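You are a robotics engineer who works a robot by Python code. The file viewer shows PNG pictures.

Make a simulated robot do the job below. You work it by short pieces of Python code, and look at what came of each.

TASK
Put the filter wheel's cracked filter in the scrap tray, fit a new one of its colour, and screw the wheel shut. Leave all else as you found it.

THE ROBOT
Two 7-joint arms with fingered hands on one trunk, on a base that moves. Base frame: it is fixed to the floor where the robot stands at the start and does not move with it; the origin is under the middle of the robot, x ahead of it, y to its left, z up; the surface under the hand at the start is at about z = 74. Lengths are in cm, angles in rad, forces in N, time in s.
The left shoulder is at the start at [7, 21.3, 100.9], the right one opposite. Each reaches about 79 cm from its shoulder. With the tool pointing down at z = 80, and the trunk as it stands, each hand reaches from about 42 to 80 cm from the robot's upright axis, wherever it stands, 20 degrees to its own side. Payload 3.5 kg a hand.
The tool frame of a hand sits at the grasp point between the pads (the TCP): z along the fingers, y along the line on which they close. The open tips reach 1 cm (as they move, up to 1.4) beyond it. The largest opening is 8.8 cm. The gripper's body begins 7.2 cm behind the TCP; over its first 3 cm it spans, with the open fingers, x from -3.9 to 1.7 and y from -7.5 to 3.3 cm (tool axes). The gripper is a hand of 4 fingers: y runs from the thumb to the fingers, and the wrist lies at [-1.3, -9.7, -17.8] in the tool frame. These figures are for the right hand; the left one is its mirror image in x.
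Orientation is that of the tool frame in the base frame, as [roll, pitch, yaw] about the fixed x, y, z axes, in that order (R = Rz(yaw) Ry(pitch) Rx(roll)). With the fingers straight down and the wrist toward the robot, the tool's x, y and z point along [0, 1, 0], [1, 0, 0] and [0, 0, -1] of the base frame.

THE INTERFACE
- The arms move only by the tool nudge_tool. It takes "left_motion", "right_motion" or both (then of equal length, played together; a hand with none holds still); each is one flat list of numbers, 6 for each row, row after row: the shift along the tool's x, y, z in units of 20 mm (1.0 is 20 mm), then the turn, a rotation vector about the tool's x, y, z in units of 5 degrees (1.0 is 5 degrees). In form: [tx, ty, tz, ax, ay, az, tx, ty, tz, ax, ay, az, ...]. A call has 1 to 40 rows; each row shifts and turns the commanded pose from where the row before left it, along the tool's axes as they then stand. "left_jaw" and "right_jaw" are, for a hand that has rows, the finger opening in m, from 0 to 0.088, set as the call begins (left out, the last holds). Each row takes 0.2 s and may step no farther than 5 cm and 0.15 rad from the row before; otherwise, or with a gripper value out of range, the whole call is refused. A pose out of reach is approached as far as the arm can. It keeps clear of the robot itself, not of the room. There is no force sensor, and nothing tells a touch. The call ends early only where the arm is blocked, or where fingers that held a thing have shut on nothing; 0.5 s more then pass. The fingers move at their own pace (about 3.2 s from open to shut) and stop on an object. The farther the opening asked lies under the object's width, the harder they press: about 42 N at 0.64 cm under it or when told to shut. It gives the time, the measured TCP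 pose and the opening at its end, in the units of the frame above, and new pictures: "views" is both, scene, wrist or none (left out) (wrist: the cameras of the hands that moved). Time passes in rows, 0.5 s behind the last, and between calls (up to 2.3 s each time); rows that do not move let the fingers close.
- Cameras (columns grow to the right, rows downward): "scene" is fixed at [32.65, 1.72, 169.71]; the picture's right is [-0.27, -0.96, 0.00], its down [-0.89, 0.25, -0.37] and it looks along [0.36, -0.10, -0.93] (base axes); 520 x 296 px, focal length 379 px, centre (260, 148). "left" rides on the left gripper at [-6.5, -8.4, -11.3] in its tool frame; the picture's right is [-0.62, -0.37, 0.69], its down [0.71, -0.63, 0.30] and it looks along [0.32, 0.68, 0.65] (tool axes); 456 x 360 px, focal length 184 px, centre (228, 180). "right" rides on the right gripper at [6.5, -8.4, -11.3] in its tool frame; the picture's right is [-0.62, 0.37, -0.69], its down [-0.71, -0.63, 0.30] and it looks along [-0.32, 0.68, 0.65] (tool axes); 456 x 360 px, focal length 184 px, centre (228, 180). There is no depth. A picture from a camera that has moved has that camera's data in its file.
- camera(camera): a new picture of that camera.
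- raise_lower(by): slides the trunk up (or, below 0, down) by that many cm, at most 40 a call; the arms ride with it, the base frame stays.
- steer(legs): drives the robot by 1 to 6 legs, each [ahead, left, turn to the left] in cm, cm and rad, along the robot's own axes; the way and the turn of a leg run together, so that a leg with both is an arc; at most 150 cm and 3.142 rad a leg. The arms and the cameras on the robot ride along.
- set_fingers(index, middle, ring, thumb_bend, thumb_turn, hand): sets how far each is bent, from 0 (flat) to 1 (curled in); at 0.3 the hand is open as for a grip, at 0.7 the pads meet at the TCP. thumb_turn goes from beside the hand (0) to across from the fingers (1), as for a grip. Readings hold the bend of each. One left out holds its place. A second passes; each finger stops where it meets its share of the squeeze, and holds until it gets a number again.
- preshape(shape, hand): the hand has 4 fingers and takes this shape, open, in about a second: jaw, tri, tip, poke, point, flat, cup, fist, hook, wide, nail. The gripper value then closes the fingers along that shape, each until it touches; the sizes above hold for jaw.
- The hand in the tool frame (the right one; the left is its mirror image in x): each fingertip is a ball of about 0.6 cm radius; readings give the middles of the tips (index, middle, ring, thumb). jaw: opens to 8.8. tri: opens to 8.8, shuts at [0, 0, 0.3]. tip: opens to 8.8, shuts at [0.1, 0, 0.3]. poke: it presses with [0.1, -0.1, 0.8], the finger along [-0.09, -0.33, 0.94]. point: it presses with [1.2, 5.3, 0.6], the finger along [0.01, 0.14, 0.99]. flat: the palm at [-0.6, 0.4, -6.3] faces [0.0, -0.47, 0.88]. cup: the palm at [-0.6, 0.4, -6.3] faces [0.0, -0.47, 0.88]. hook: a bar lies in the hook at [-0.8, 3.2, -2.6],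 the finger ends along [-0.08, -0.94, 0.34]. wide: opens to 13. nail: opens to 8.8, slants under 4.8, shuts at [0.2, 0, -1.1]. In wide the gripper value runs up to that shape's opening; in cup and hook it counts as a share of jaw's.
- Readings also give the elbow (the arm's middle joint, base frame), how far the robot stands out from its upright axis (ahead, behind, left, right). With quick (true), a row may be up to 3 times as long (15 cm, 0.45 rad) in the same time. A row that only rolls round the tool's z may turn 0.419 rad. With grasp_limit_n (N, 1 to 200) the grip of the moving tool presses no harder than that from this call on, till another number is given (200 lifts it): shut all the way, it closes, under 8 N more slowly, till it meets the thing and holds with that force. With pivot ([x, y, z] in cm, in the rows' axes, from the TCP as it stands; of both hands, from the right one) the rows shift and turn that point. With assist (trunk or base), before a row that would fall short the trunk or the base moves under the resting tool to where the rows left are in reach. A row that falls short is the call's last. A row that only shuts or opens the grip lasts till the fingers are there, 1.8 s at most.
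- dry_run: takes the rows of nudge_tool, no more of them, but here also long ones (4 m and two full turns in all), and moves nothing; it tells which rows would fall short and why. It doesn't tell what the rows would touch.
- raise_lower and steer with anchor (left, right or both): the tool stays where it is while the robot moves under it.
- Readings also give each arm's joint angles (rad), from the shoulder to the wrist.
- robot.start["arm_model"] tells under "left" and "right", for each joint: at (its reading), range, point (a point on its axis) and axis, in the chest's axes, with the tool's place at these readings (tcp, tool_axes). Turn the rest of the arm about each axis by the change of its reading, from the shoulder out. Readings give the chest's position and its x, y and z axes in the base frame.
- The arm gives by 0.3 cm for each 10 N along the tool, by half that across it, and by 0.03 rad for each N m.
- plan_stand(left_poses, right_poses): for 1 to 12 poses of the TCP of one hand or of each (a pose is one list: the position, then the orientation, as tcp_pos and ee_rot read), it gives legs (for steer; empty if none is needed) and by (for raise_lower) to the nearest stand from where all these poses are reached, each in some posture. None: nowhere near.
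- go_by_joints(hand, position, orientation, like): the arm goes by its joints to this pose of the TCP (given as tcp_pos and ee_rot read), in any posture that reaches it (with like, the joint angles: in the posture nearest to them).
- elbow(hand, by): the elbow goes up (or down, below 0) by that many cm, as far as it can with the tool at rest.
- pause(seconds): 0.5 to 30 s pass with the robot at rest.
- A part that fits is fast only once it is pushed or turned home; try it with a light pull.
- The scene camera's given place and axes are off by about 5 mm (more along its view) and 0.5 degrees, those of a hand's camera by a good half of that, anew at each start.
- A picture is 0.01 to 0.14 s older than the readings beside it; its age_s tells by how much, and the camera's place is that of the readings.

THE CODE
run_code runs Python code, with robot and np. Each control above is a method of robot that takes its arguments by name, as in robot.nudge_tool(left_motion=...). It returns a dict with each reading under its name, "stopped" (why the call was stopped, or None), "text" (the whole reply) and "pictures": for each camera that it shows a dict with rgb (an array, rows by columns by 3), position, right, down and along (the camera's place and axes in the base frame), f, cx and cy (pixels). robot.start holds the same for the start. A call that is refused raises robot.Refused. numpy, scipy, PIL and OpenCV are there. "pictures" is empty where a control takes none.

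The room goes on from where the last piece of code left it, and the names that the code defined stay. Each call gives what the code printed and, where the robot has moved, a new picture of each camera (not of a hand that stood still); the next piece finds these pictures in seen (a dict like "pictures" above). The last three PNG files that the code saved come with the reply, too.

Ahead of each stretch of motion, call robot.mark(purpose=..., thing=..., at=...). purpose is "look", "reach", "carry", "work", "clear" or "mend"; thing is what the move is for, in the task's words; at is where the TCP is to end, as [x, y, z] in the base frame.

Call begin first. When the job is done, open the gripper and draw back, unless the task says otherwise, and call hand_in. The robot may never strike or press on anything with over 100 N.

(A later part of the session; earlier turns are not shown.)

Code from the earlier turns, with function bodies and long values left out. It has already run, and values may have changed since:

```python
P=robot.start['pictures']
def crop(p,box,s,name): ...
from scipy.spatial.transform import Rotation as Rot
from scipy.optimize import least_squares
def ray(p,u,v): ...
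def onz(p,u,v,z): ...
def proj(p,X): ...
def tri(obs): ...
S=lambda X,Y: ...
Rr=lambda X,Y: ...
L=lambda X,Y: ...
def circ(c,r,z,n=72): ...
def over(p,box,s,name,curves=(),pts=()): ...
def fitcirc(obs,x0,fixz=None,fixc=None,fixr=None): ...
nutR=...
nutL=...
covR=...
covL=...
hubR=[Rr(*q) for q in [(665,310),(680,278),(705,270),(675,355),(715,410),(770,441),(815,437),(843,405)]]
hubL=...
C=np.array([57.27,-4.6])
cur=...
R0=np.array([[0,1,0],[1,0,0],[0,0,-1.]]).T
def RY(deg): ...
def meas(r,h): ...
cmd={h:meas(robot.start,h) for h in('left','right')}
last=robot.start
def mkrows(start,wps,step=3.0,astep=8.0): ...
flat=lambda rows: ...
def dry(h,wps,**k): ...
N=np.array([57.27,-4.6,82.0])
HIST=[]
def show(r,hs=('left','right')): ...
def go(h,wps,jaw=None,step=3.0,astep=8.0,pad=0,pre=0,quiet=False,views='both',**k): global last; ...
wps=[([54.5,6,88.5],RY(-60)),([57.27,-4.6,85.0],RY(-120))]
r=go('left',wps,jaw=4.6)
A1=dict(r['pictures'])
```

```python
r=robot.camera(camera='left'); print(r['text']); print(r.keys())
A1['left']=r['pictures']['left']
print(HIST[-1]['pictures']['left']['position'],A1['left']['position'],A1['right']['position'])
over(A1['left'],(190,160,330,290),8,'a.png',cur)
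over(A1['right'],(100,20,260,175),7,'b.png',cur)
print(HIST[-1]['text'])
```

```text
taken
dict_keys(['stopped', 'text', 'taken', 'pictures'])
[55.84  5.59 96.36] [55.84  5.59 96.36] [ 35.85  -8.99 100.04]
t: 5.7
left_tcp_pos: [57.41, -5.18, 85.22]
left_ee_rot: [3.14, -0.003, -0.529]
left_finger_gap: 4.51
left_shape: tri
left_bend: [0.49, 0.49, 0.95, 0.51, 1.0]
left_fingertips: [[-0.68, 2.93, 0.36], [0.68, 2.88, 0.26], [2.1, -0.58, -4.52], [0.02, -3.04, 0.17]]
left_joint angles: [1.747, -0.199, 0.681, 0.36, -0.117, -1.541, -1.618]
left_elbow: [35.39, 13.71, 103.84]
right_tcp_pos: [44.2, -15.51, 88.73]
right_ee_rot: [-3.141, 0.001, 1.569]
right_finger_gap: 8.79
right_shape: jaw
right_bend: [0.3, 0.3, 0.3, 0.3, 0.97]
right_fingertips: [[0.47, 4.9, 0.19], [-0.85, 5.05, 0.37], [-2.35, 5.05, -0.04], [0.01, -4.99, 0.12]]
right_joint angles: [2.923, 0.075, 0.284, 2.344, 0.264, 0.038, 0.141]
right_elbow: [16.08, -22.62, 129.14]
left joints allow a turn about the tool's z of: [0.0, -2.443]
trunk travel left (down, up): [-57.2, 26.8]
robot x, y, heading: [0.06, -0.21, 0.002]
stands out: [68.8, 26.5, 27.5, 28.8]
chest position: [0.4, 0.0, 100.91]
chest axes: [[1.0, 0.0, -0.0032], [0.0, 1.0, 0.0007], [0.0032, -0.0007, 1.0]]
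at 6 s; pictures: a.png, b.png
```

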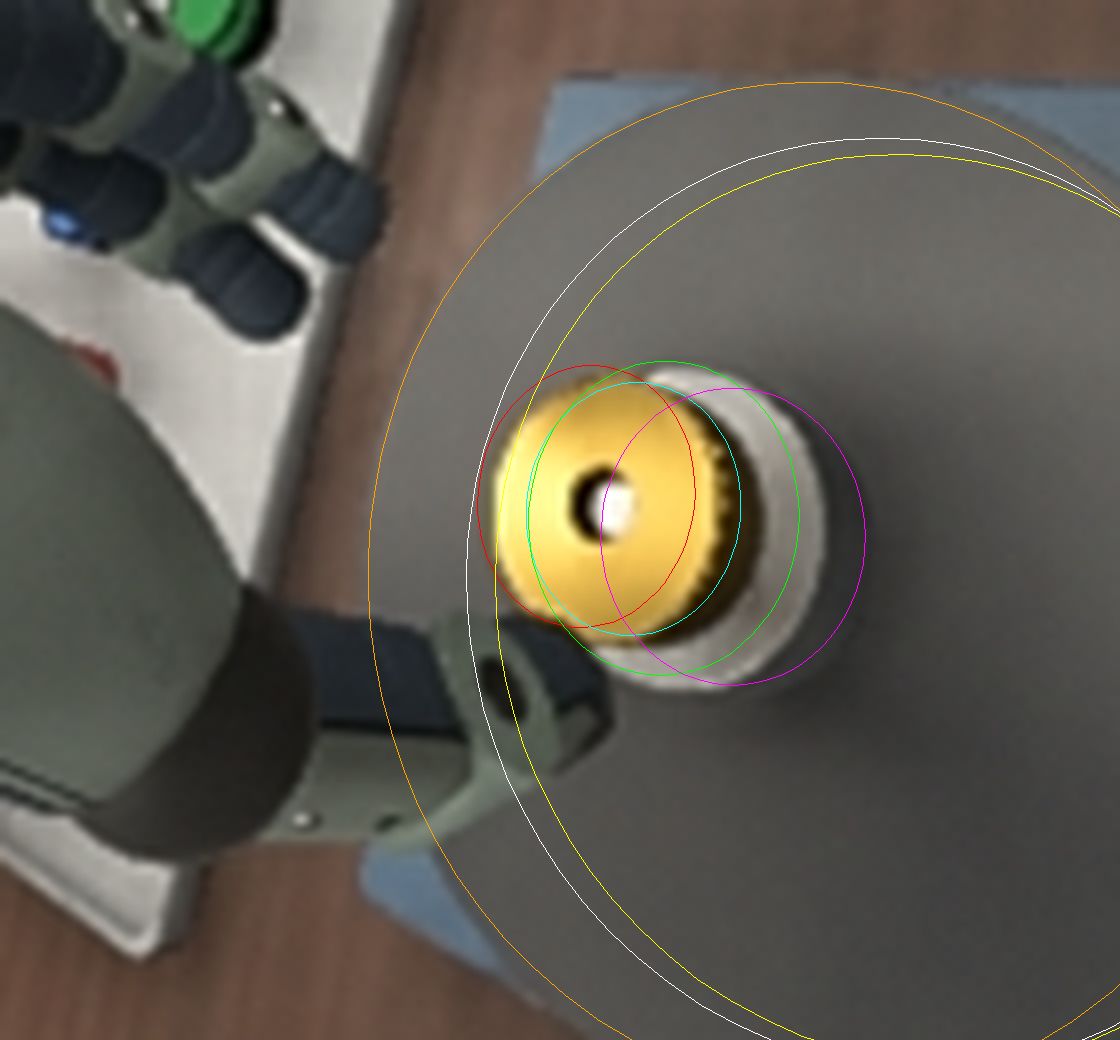

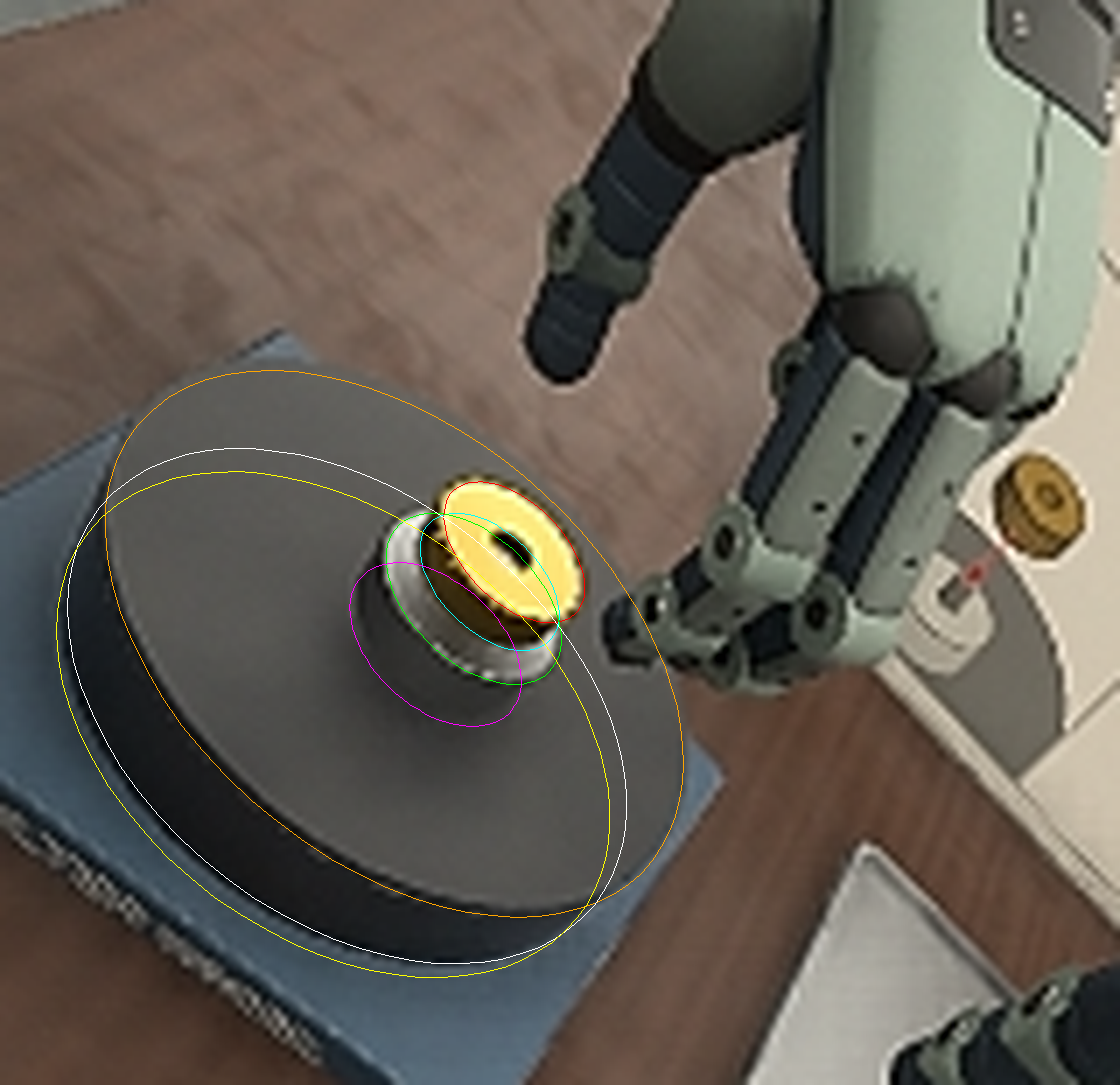

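```python
r=robot.pause(seconds=0.5); show(r); last=r
print(robot.dry_run(left_motion=[0]*6)['text'])
def tipsW(r,h):
    p,R=meas(r,h); return p+np.array(r[h+'_fingertips'])@R.T
print(tipsW(r,'left').round(2))
print((cmd['left'][0]+np.array(r['left_fingertips'])@cmd['left'][1].T).round(2))
def camtool(r,h,pic):
    p,R=meas(r,h); return (R.T@(pic['position']-p)).round(2),(R.T@np.array([pic['right'],pic['down'],pic['along']]).T).T.round(3)
print(camtool(robot.start,'left',P['left']));print(camtool(HIST[-1],'left',A1['left']))
print(camtool(robot.start,'right',P['right']));print(camtool(HIST[-1],'right',A1['right']))
cam=lambda c:robot.camera(camera=c)['pictures'][c]
A2={c:cam(c) for c in('left','right','scene')}
print(camtool(r,'left',A2['left']),A2['left']['position'],A2['right']['position'])
over(A2['left'],(190,160,330,290),8,'a.png',cur[:3],tipsW(r,'left'))
over(A2['right'],(140,40,240,140),10,'b.png',cur[:3],tipsW(r,'left'))
```

```text
t 6.2 stopped None
left pos [57.28 -5.06 85.14] cmd [57.27 -4.6  85.  ] psi -120.2 rot err deg [-0.09 -0.22 -0.19] gap 4.51 
   tips [[-0.68, 2.93, 0.36], [0.68, 2.88, 0.26], [2.1, -0.58, -4.52], [0.02, -3.04, 0.17]] bend [0.49, 0.49, 0.95, 0.51, 1.0] 
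   q [1.745, -0.199, 0.679, 0.354, -0.115, -1.543, -1.618] elbow [35.39, 13.71, 103.84]
right pos [ 44.23 -15.5   88.71] cmd [ 44.12 -15.42  88.84] psi -0.1 rot err deg [0. 0. 0.] gap 8.79 
   tips [[0.47, 4.9, 0.19], [-0.85, 5.05, 0.37], [-2.35, 5.05, -0.04], [0.01, -4.99, 0.12]] bend [0.3, 0.3, 0.3, 0.3, 0.97] 
   q [2.923, 0.075, 0.284, 2.344, 0.264, 0.038, 0.141] elbow [16.08, -22.62, 129.14]
chest [0.41, 0.01, 100.91]
every row is in reach
left fingertips at the last pose, as now bent (base frame): [[55.1, -6.9, 84.7], [56.3, -7.6, 84.8], [59.2, -5.3, 89.7], [58.6, -2.2, 84.9]]
[[55.22 -7.25 84.78]
 [56.42 -7.89 84.88]
 [59.37 -5.61 89.67]
 [58.83 -2.44 84.97]]
[[55.22 -6.8  84.64]
 [56.42 -7.43 84.74]
 [59.38 -5.15 89.52]
 [58.81 -1.98 84.83]]
(array([ -6.52,  -8.66, -11.28]), array([[-0.621, -0.367,  0.692],
       [ 0.714, -0.629,  0.308],
       [ 0.322,  0.686,  0.652]]))
(array([ -6.76,  -8.49, -11.17]), array([[-0.619, -0.369,  0.693],
       [ 0.715, -0.63 ,  0.303],
       [ 0.325,  0.683,  0.654]]))
(array([  6.4 ,  -8.2 , -11.36]), array([[-0.619,  0.371, -0.692],
       [-0.716, -0.629,  0.303],
       [-0.323,  0.683,  0.655]]))
(array([  6.49,  -8.37, -11.31]), array([[-0.621,  0.371, -0.691],
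       [-0.715, -0.629,  0.305],
       [-0.322,  0.683,  0.655]]))
(array([ -6.45,  -8.51, -11.22]), array([[-0.621, -0.367,  0.693],
       [ 0.713, -0.631,  0.305],
       [ 0.325,  0.683,  0.654]])) [55.94  5.56 96.34] [ 35.88  -8.99 100.02]
at 6 s; pictures: scene, a.png, b.png
```

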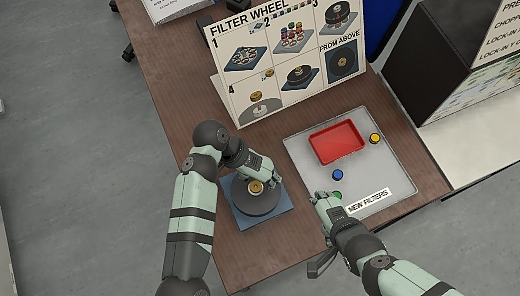

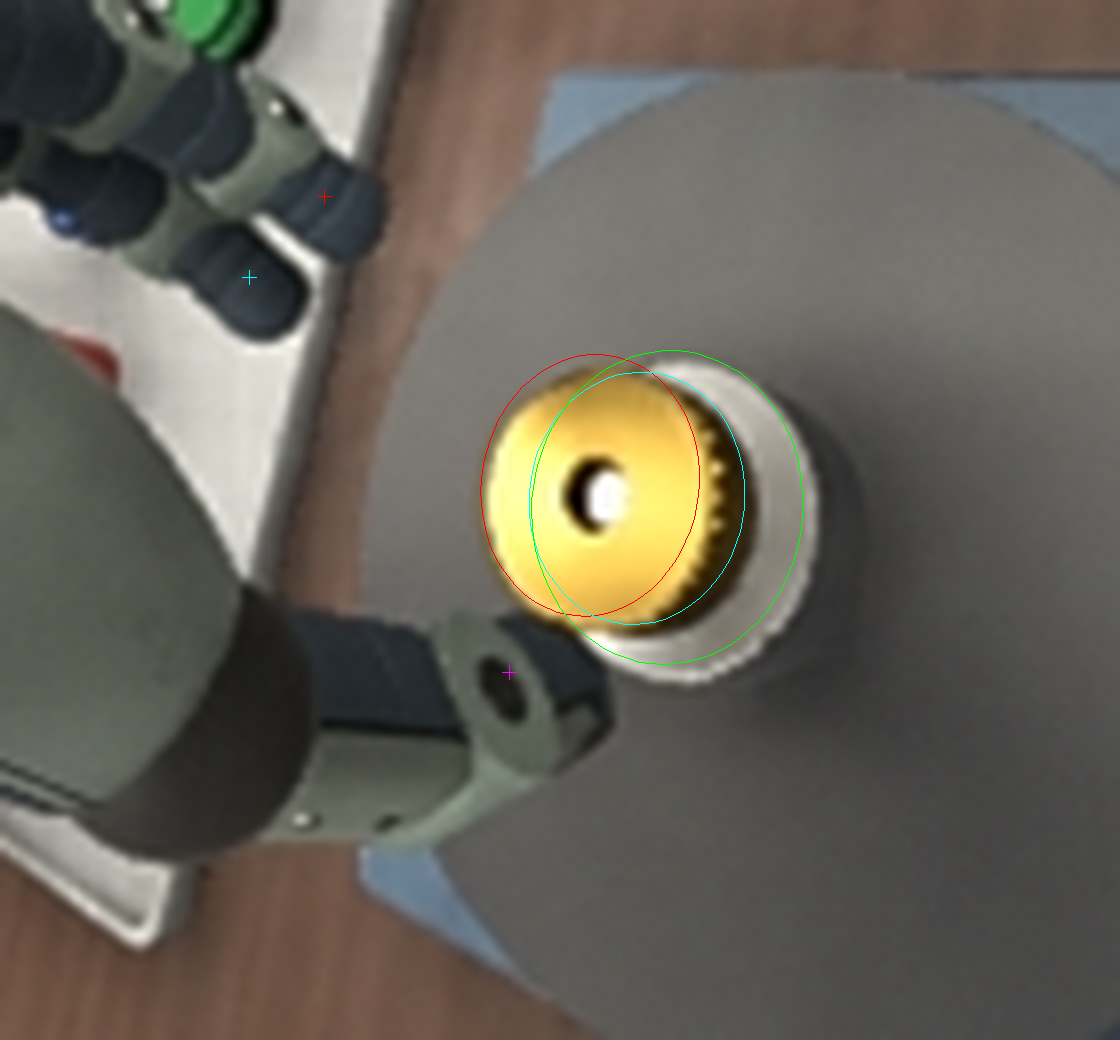

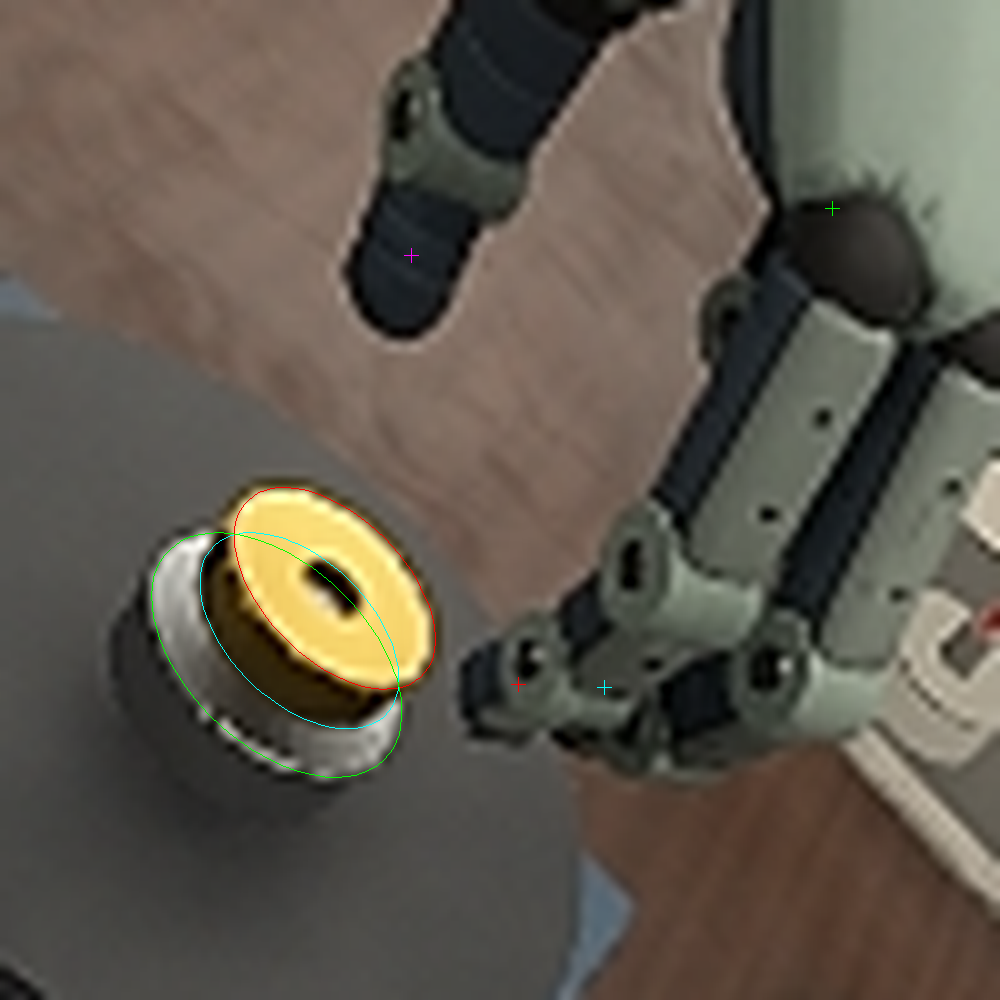

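```python
crop(A2['left'],(220,160,400,360),6,'a.png')
crop(A2['right'],(60,55,220,195),7,'b.png')
```

```text
at 6 s; pictures: a.png, b.png
```

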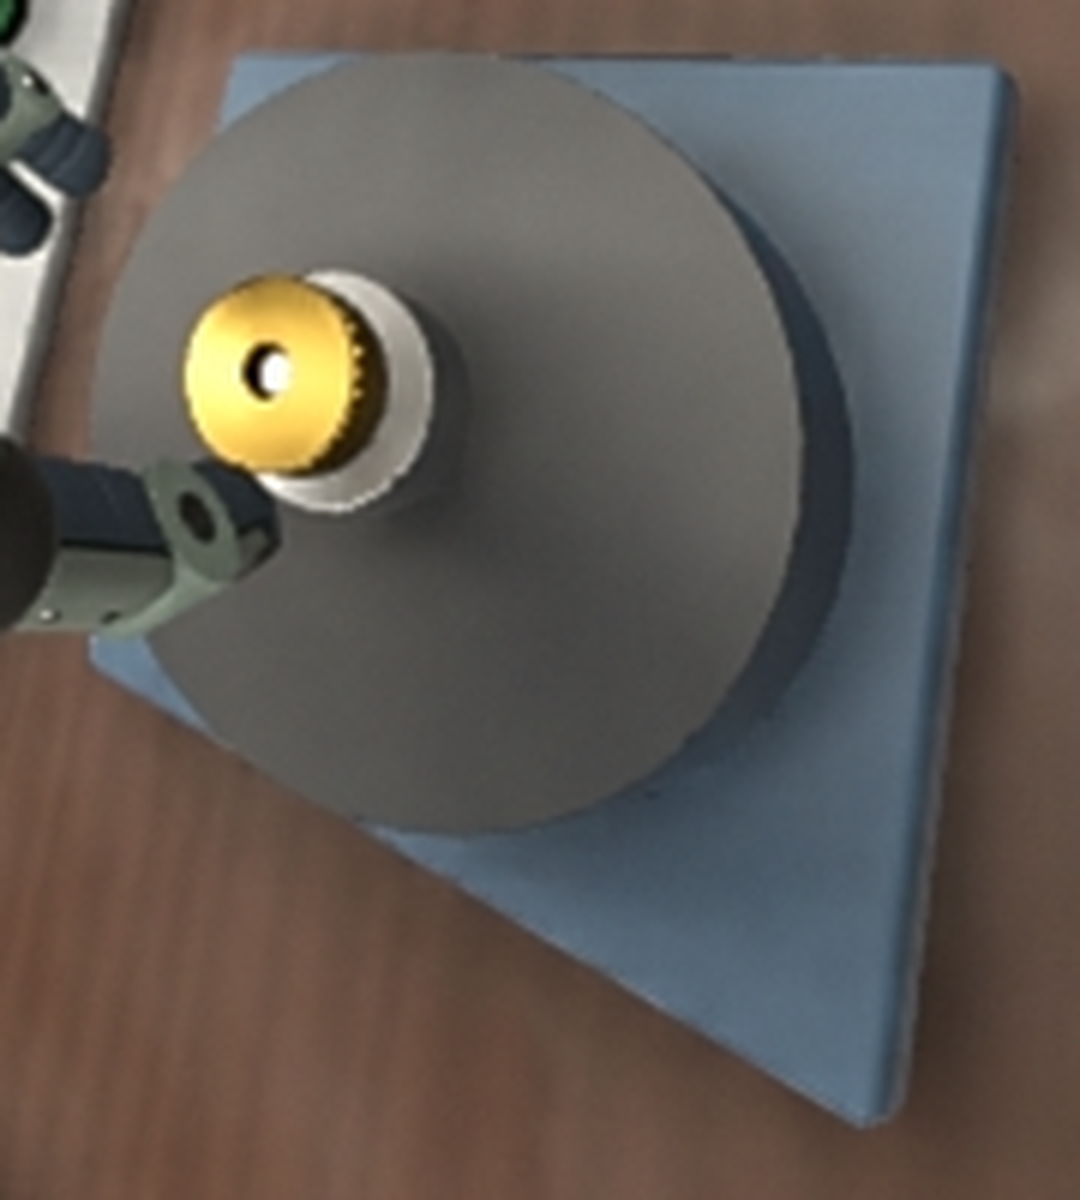

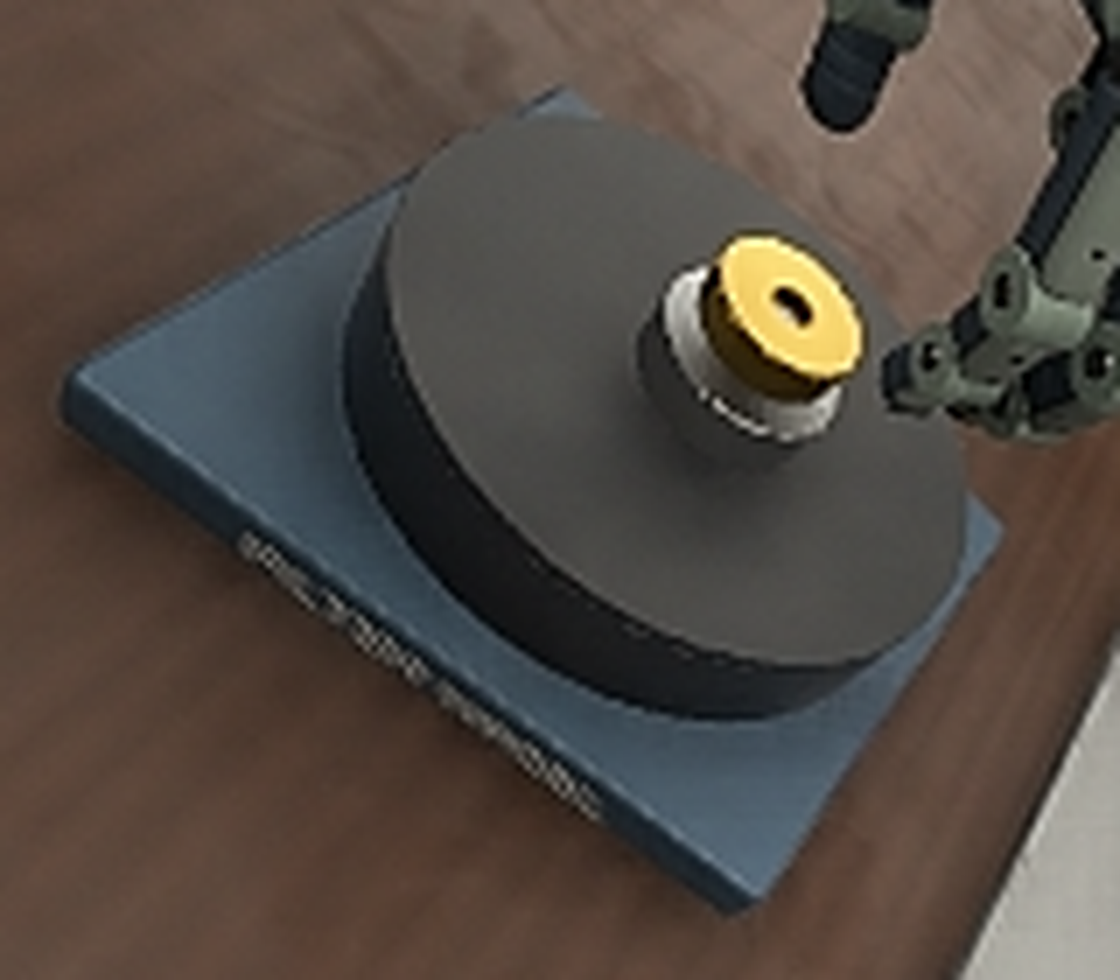

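```python
L2=lambda X,Y:(A2['left'],220+X/6,160+Y/6)
R2=lambda X,Y:(A2['right'],60+X/7,55+Y/7)
def adj(p,x):
    B=np.array([p['right'],p['down'],p['along']]).T
    B2=B@Rot.from_rotvec(np.radians(x[3:6])).as_matrix()
    q=dict(p);q['position']=np.array(p['position'])+B@x[:3];q['right'],q['down'],q['along']=B2.T
    return q
uv=lambda l:np.array([o[1:] for o in l])
views=[
 dict(p=P['right'],cam='right',nut=uv(nutR),cov=uv(covR),hub=uv(hubR),cor={0:Rr(565,90),1:Rr(80,378),2:Rr(760,900),3:Rr(1003,527)}),
 dict(p=A2['right'],cam='right',nut=uv(nutR)+[-.25,-.35],cov=uv(covR)+[-.3,-.3],hub=uv(hubR)+[-.25,-.35],cor={0:R2(563,87),1:R2(76,374),2:R2(759,899),3:R2(1003,526)}),
 dict(p=P['left'],cam='left',nut=uv(nutL),cov=uv(covL),hub=uv(hubL),cor={0:L(98,815),1:L(1075,1058)}),
 dict(p=A2['left'],cam='left',nut=uv([L2(*q) for q in [(184,375),(200,320),(235,287),(280,276),(325,292),(350,330),(358,375),(345,425),(310,463),(270,474),(215,455),(192,420)]]),
   cov=uv([L2(*q) for q in [(92,430),(115,290),(190,155),(280,82),(440,50),(600,92),(715,185),(785,320),(802,450),(775,600),(700,725),(600,800),(460,836),(300,795),(200,715),(145,635)]]),
   hub=uv([L2(*q) for q in [(335,268),(390,288),(425,340),(433,390),(418,455),(380,500),(335,513),(290,502)]]),cor={0:L2(868,1128),1:L2(1000,63),2:L2(235,52),3:L2(88,662)}),
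 dict(p=P['scene'],cam='scene',nut=uv([S(*q) for q in [(415,432),(561,432),(488,358),(488,505)]]),cov=uv([S(*q) for q in [(183,490),(792,480),(490,185),(490,778),(275,270),(700,268),(270,690),(705,690)]]),hub=np.zeros((0,2)),cor={0:S(45,345),1:S(312,968),2:S(947,690),3:S(663,88)}),
]
def onzv(p,U,z):
    d=np.array(p['along'])+np.outer((U[:,0]-p['cx'])/p['f'],p['right'])+np.outer((U[:,1]-p['cy'])/p['f'],p['down'])
    o=np.array(p['position']);return o+d*((z-o[2])/d[:,2])[:,None]
def circres(p,U,c,r,z):
    if len(U)==0:return np.zeros(0)
    g=lambda U:np.linalg.norm(onzv(p,U,z)[:,:2]-c,axis=1)-r
    e=g(U);gx=(g(U+[.1,0])-e)/.1;gy=(g(U+[0,.1])-e)/.1
    return e/np.hypot(gx,gy)
camix={'left':0,'right':1,'scene':2}
def BA(views):
    def f(x):
        c=x[:2];zn,rn,zh,rh,zc,rc,zp,hw,th=x[2:11];M=x[11:29].reshape(3,6);V=x[29:].reshape(-1,6)
        res=[M[:2,:3].ravel()/.2,M[:2,3:].ravel()/.22,M[2,:3]/[.35,.35,.7],M[2,3:]/.35,[(zp-75.2)/.4]]
        for v,e in zip(views,V):
            s=.01 if v['cam']=='scene' else 1
            res+=[e[:3]/.09/s,e[3:]/.12/s]
            p=adj(v['p'],M[camix[v['cam']]]+e)
            for k,r_,z_ in(('nut',rn,zn),('hub',rh,zh),('cov',rc,zc)):
                if k in v: res.append(circres(p,v[k],c,r_,z_)/.5)
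            for i,o in v.get('cor',{}).items():
                a=th+np.pi/4+i*np.pi/2
                res.append((proj(p,[c[0]+hw*2**.5*np.cos(a),c[1]+hw*2**.5*np.sin(a),zp])[0]-o[1:])/.6)
        return np.concatenate(res)
    x0=np.r_[57.27,-4.6,81.8,1.55,80.2,1.95,78.5,6.3,75.2,7.25,.14,np.zeros(18+6*len(views))]
    r=least_squares(f,x0);sd=np.sqrt(np.diag(np.linalg.inv(r.jac.T@r.jac)))
    print('c,zn,rn,zh,rh,zc,rc,zp,hw,th',r.x[:11].round(2),sd[:11].round(2));print(r.x[11:29].reshape(3,6).round(2));print(r.x[29:].reshape(-1,6).round(2));print('cost',2*r.cost,len(r.fun))
    return r.x
X=BA(views);MOUNT={k:X[11:29].reshape(3,6)[i] for k,i in camix.items()}
```

```text
c,zn,rn,zh,rh,zc,rc,zp,hw,th [57.25 -4.42 81.71  1.53 80.14  1.93 78.67  6.3  75.44  7.31  0.14] [0.12 0.1  0.19 0.01 0.19 0.02 0.2  0.04 0.22 0.05 0.  ]
[[ 0.09 -0.14  0.2  -0.2  -0.01  0.07]
 [-0.1   0.11 -0.29  0.15  0.01  0.11]
 [ 0.1  -0.05  0.05  0.07  0.15 -0.03]]
[[-0.07  0.02 -0.02  0.01 -0.05  0.01]
 [ 0.05  0.   -0.03  0.03  0.05  0.02]
 [-0.01 -0.05  0.03  0.01 -0.03  0.05]
 [ 0.03  0.02  0.01 -0.07  0.03 -0.03]
 [ 0.   -0.    0.    0.    0.   -0.  ]]
cost 101.19158037221204 229
at 6 s; pictures: none, as the robot has not moved
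```

```python
C=np.array([57.25,-4.42])
def wheel(C=None,dz=0):
    C=globals()['C'] if C is None else C
    return [circ(C,1.53,81.71+dz),circ(C,1.53,80.71+dz),circ(C,1.93,80.14),circ(C,6.3,78.67)]
def pics(): return {c:adj(cam(c),MOUNT[c]) for c in('left','right','scene')}
r=go('left',[([57.25,-4.15,82.6],RY(-112),1.0,3),([57.25,-4.15,81.6],RY(-112),0.5)],pad=1)
B1=pics()
over(B1['left'],(180,150,310,280),8,'a.png',wheel(),tipsW(r,'left'))
over(B1['right'],(135,60,215,140),12,'b.png',wheel(),tipsW(r,'left'))
```

```text
t 8.3 stopped None
left pos [57.16 -4.45 81.74] cmd [57.25 -4.15 81.6 ] psi -112.1 rot err deg [-0.02 -0.3  -0.12] gap 4.51 
   tips [[-0.68, 2.93, 0.36], [0.68, 2.88, 0.26], [2.1, -0.58, -4.52], [0.02, -3.04, 0.17]] bend [0.49, 0.49, 0.95, 0.51, 1.0] 
   q [1.834, -0.084, 0.637, 0.714, -0.152, -1.236, -1.531] elbow [36.1, 16.88, 106.4]
chest [0.4, 0.03, 100.91]
at 8 s; pictures: scene, left, a.png, b.png
```

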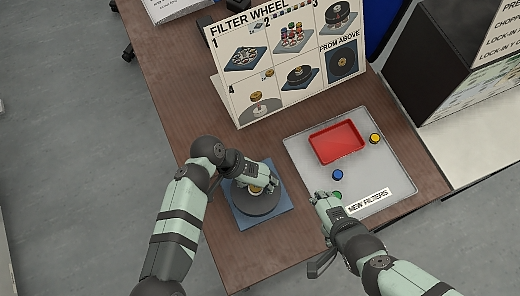

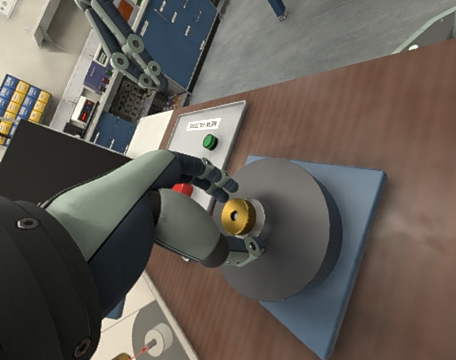

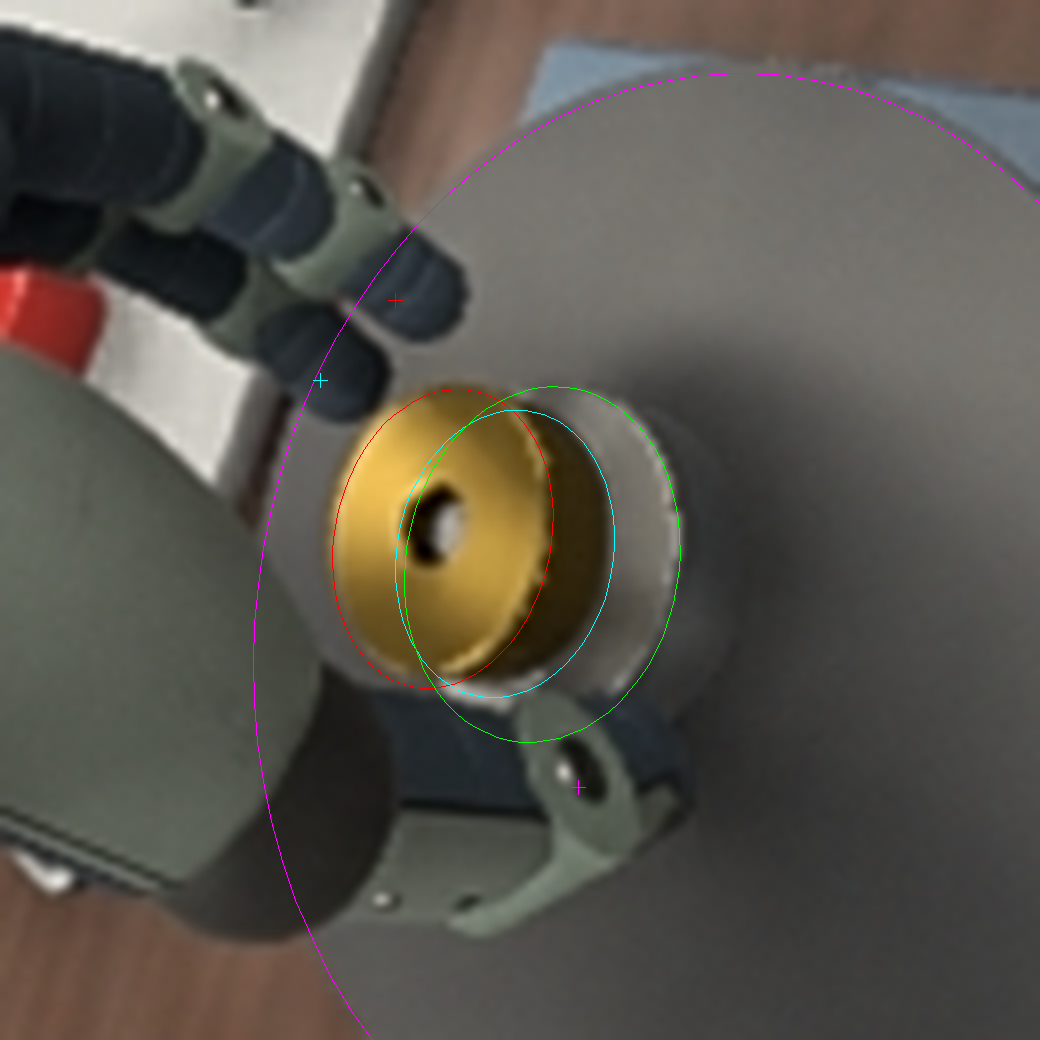

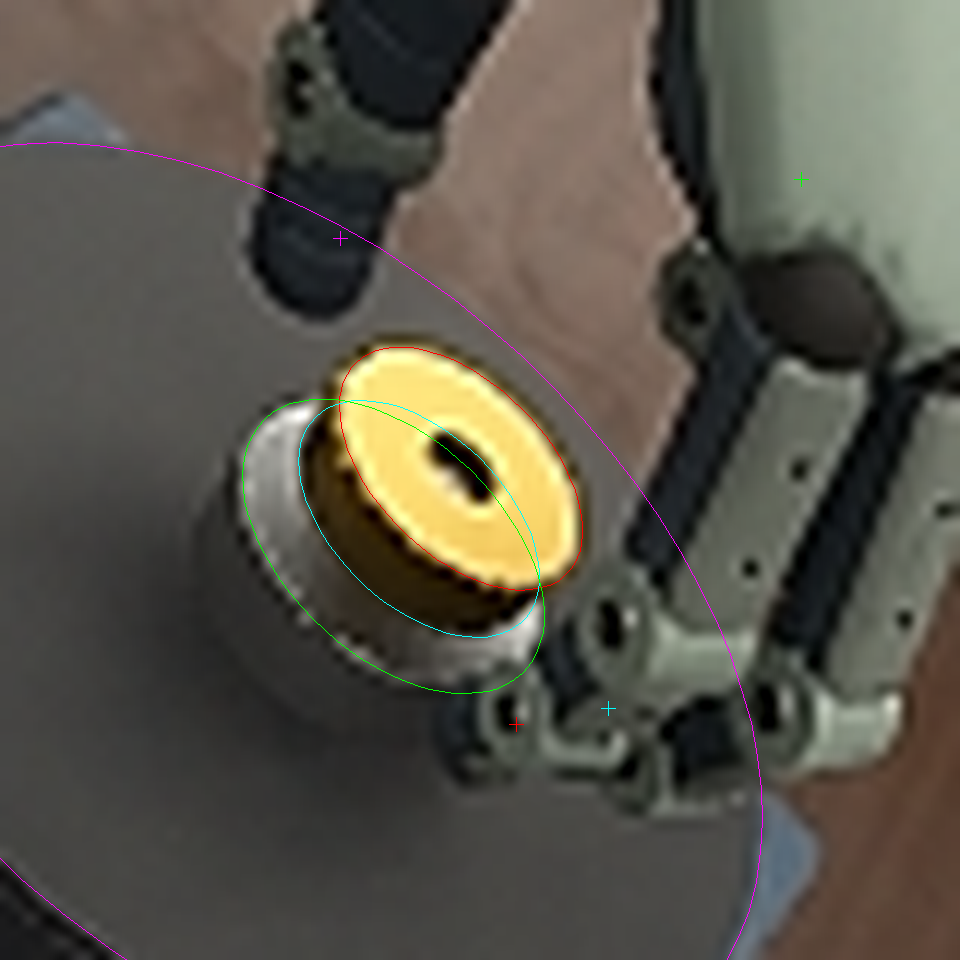

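```python
r=go('left',[],jaw=0,pad=1,grasp_limit_n=20)
B2=pics()
over(B2['left'],(180,150,310,280),8,'a.png',wheel(),tipsW(r,'left'))
over(B2['right'],(135,60,215,140),12,'b.png',wheel(),tipsW(r,'left'))
print(r['text'])
```

```text
t 10.0 stopped None
left pos [57.13 -4.41 81.74] cmd [57.25 -4.15 81.6 ] psi -112.1 rot err deg [-0.02 -0.3  -0.06] gap 2.19 
   tips [[-0.78, 1.48, 0.33], [0.7, 1.8, 0.28], [2.14, -0.61, -5.04], [-0.1, -1.79, 0.25]] bend [0.62, 0.59, 0.98, 0.59, 1.0] 
   q [1.836, -0.08, 0.637, 0.719, -0.152, -1.232, -1.531] elbow [35.83, 17.32, 106.24]
chest [0.39, 0.01, 100.91]
t: 10.0
left_tcp_pos: [57.13, -4.41, 81.74]
left_ee_rot: [-3.14, -0.005, -0.385]
left_finger_gap: 2.19
left_shape: tri
left_bend: [0.62, 0.59, 0.98, 0.59, 1.0]
left_fingertips: [[-0.78, 1.48, 0.33], [0.7, 1.8, 0.28], [2.14, -0.61, -5.04], [-0.1, -1.79, 0.25]]
left_joint angles: [1.836, -0.08, 0.637, 0.719, -0.152, -1.232, -1.531]
left_elbow: [35.83, 17.32, 106.24]
right_tcp_pos: [44.22, -15.5, 88.72]
right_ee_rot: [-3.141, 0.001, 1.569]
right_finger_gap: 8.79
right_shape: jaw
right_bend: [0.3, 0.3, 0.3, 0.3, 0.97]
right_fingertips: [[0.47, 4.9, 0.19], [-0.85, 5.05, 0.37], [-2.35, 5.05, -0.04], [0.01, -4.99, 0.12]]
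right_joint angles: [2.922, 0.075, 0.284, 2.344, 0.264, 0.038, 0.141]
right_elbow: [16.08, -22.62, 129.14]
left joints allow a turn about the tool's z of: [0.175, -2.443]
trunk travel left (down, up): [-57.2, 26.8]
robot x, y, heading: [0.06, -0.21, 0.002]
stands out: [67.1, 26.5, 27.2, 28.8]
chest position: [0.39, 0.01, 100.91]
chest axes: [[1.0, 0.0, -0.0032], [0.0, 1.0, 0.0006], [0.0032, -0.0006, 1.0]]
at 10 s; pictures: scene, left, a.png, b.png
```

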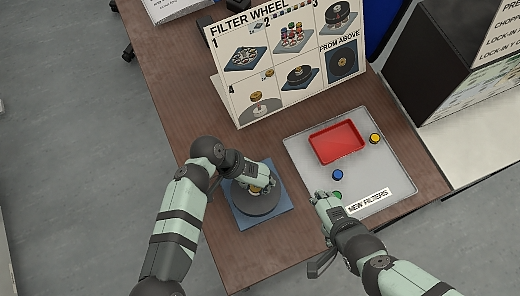

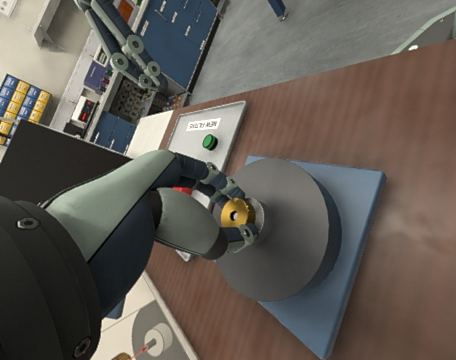

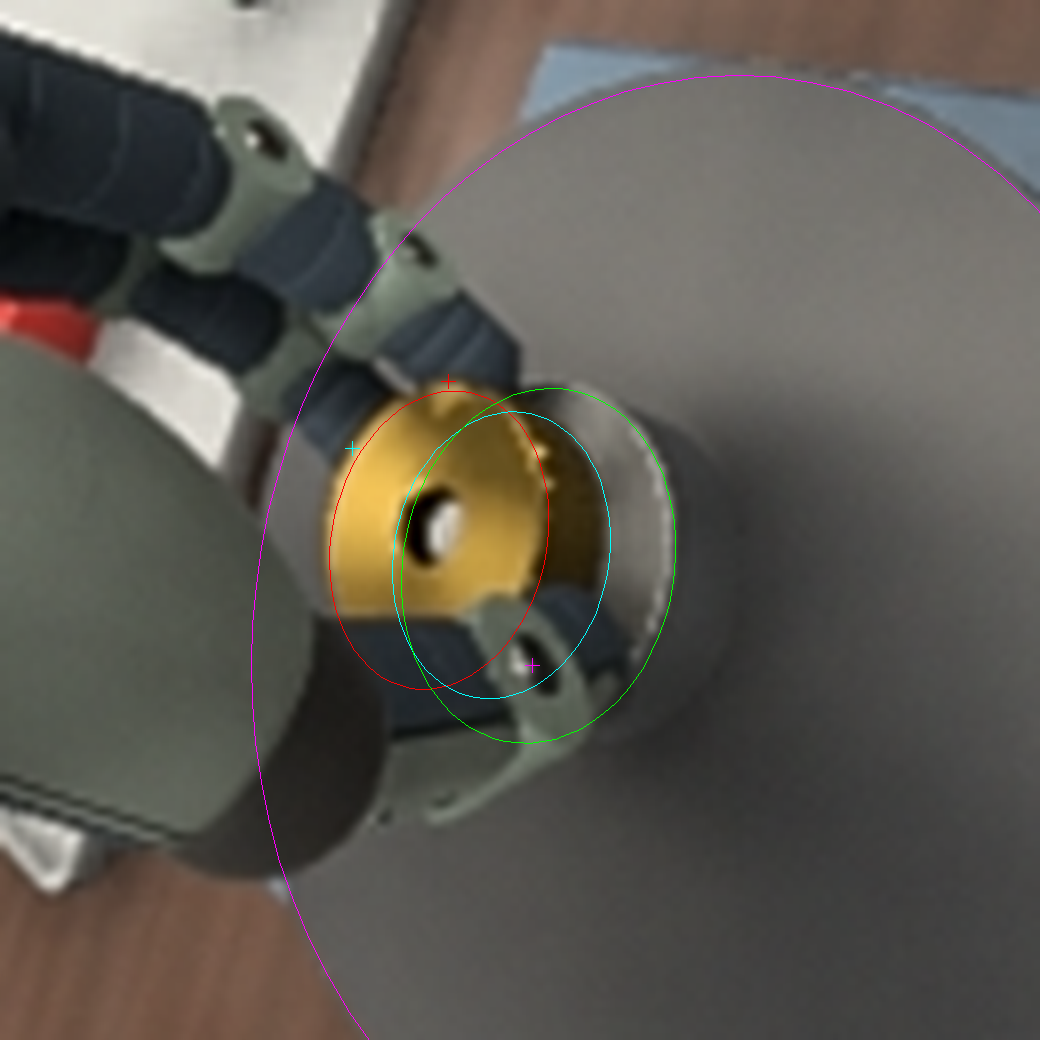

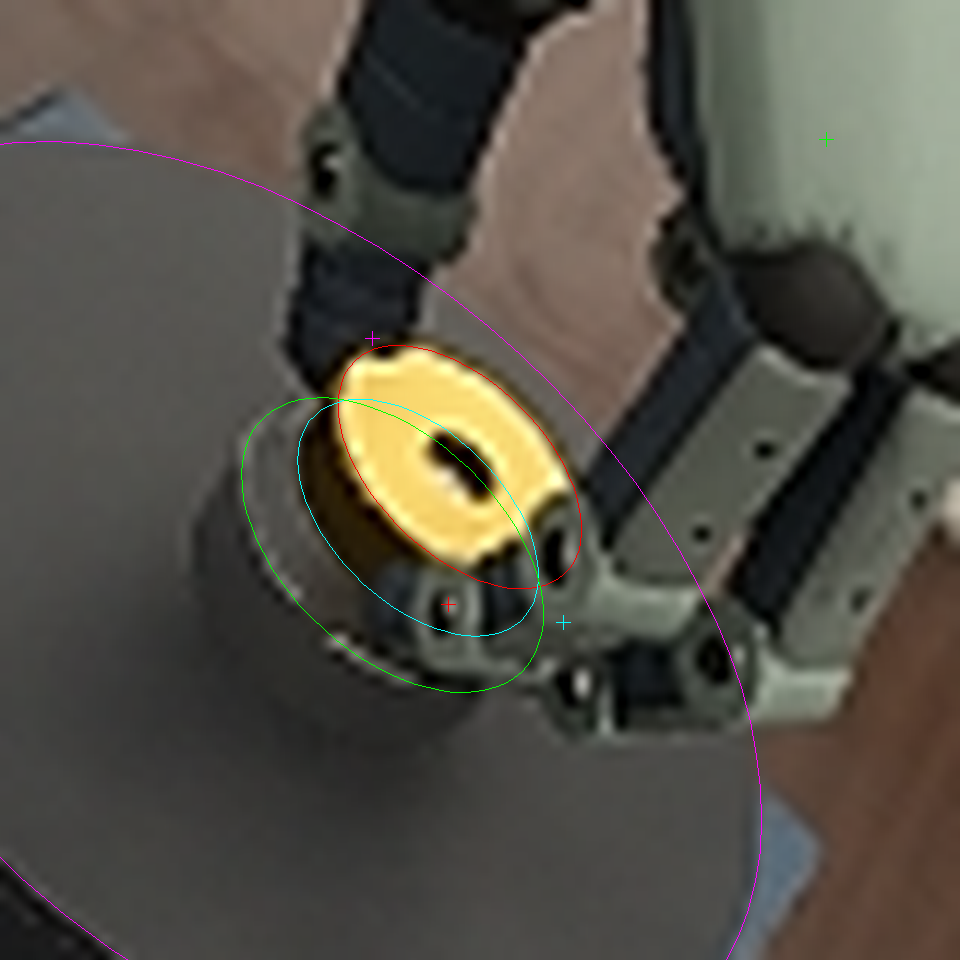

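```python
def psi_of(R): return float(np.degrees(np.arctan2(R[1,1],R[0,1])))
def arc(h,psi1,off=(0,0),dz=0,da=8.0,shift=(0,0),start=None):
    p,R=start or cmd[h];psi0=psi_of(R);o=np.array([off[0],off[1],0.]);ax=p+R@o
    n=max(1,int(np.ceil(abs(psi1-psi0)/da-1e-6)));w=[]
    for i in range(1,n+1):
        s=i/n;Ri=RY(psi0+(psi1-psi0)*s);w.append((ax+s*np.array([shift[0],shift[1],dz])-Ri@o,Ri,5,30))
    return w
def gripc(r,h):
    T=np.array(r[h+'_fingertips'])[[0,1,3],:2];A=2*(T[1:]-T[0]);b=(T[1:]**2).sum(1)-(T[0]**2).sum()
    c=np.linalg.solve(A,b);return c.round(2),round(float(np.linalg.norm(T[0]-c)),2)
def look2(r,dz=0):
    B=pics()
    over(B['left'],(180,150,310,280),8,'a.png',wheel(dz=dz),tipsW(r,'left'))
    over(B['right'],(60,55,220,195),7,'b.png',wheel(dz=dz),tipsW(r,'left'))
    return B
robot.mark(purpose='work',thing='filter wheel nut',at=[57.25,-4.42,81.8])
r=go('left',arc('left',-80,off=(0.18,0),dz=0.02,da=6.5)); print(gripc(r,'left'))
B3=look2(r)
```

```text
t 11.4 stopped None
left pos [57.   -4.54 81.77] cmd [57.24 -4.25 81.62] psi -80.3 rot err deg [ 0.06  0.18 -0.26] gap 2.17 
   tips [[-0.64, 1.48, 0.29], [0.82, 1.79, 0.25], [2.13, -0.36, -5.47], [-0.02, -1.78, 0.21]] bend [0.62, 0.6, 1.0, 0.59, 1.0] 
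   q [2.002, 0.079, 0.768, 1.196, 0.154, -0.661, -1.299] elbow [34.68, 21.59, 111.41]
chest [0.37, 0.02, 100.92]
(array([ 0.44, -0.  ]), 1.83)
at 11 s; pictures: scene, left, a.png, b.png
```

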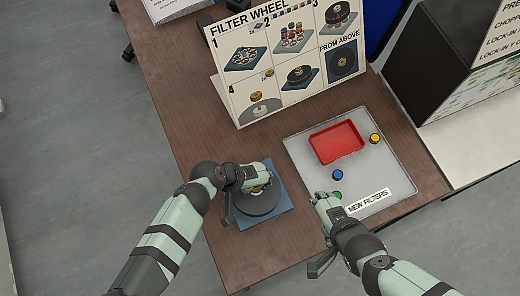

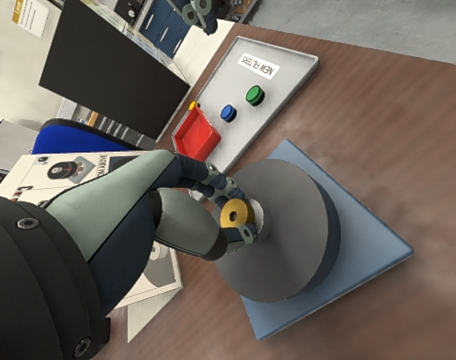

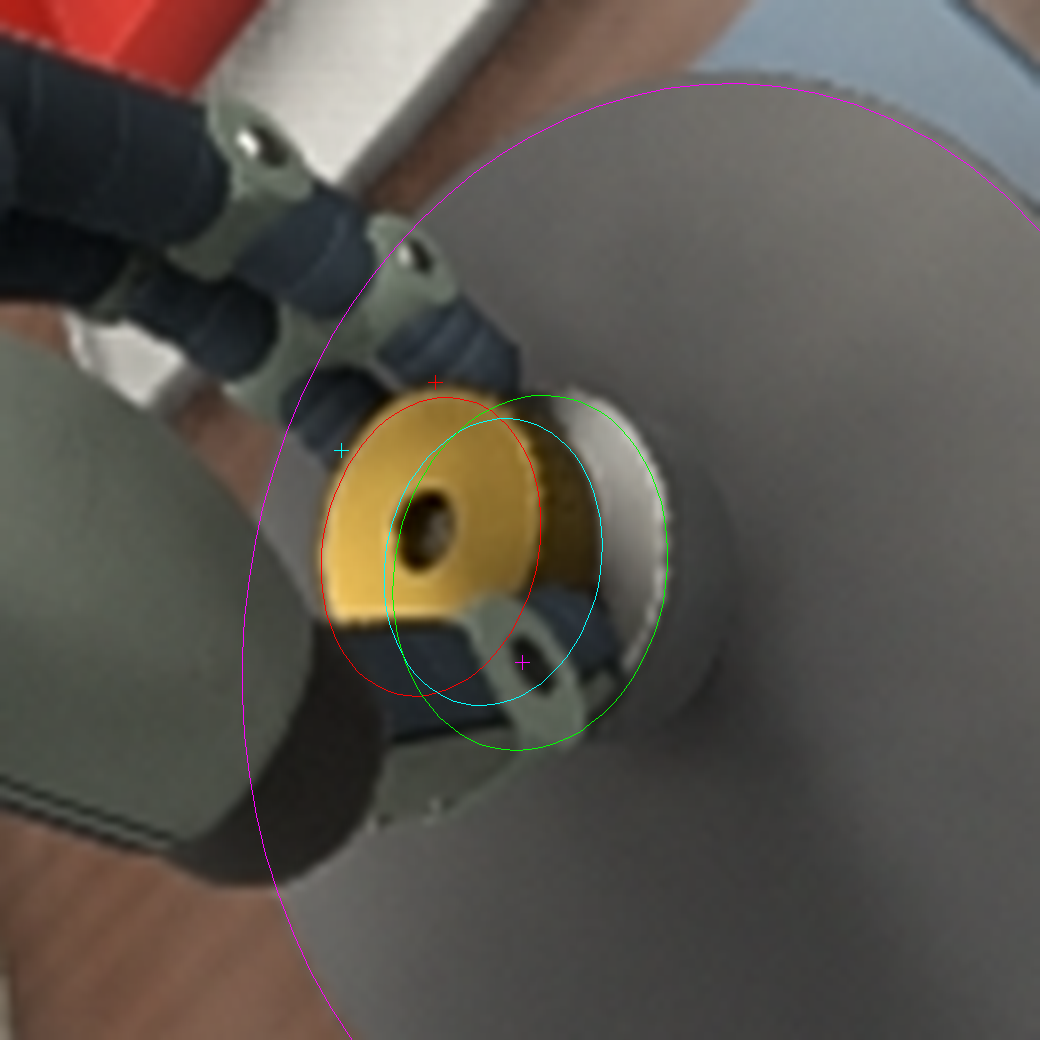

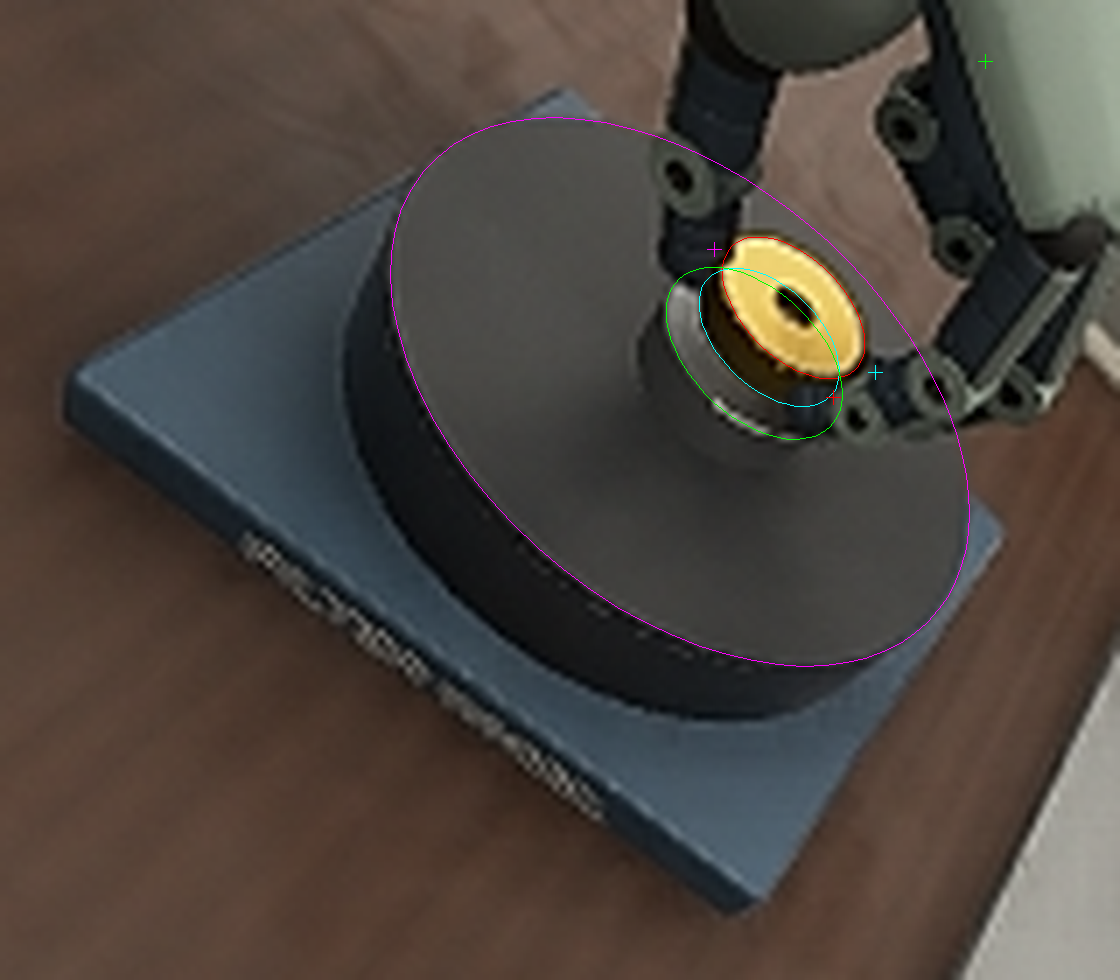

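```python
w=arc('left',24,off=(0.2,0),dz=0.06,da=8,shift=(0.12,0))
print(dry('left',w)[0]['text'])
r=go('left',w); print(gripc(r,'left'))
B4=look2(r)
```

```text
every row is in reach
left fingertips at the last pose, as now bent (base frame): [[59.2, -4.6, 81.4], [58.9, -3.1, 81.4], [56.3, -2.8, 87.2], [55.9, -5.3, 81.5]]
t 14.5 stopped None
left pos [57.4  -4.71 81.76] cmd [57.64 -4.4  81.68] psi 24.1 rot err deg [-0.   -0.41  0.13] gap 2.04 
   tips [[-0.8, 1.53, 0.27], [0.68, 1.68, 0.3], [2.13, -0.36, -5.47], [-0.12, -1.81, 0.24]] bend [0.62, 0.6, 1.0, 0.58, 1.0] 
   q [2.044, -0.349, 0.929, 1.1, 1.227, -0.122, 0.276] elbow [32.04, 9.01, 111.53]
chest [0.32, -0.32, 100.88]
(array([ 0.11, -0.02]), 1.8)
at 14 s; pictures: scene, left, a.png, b.png
```

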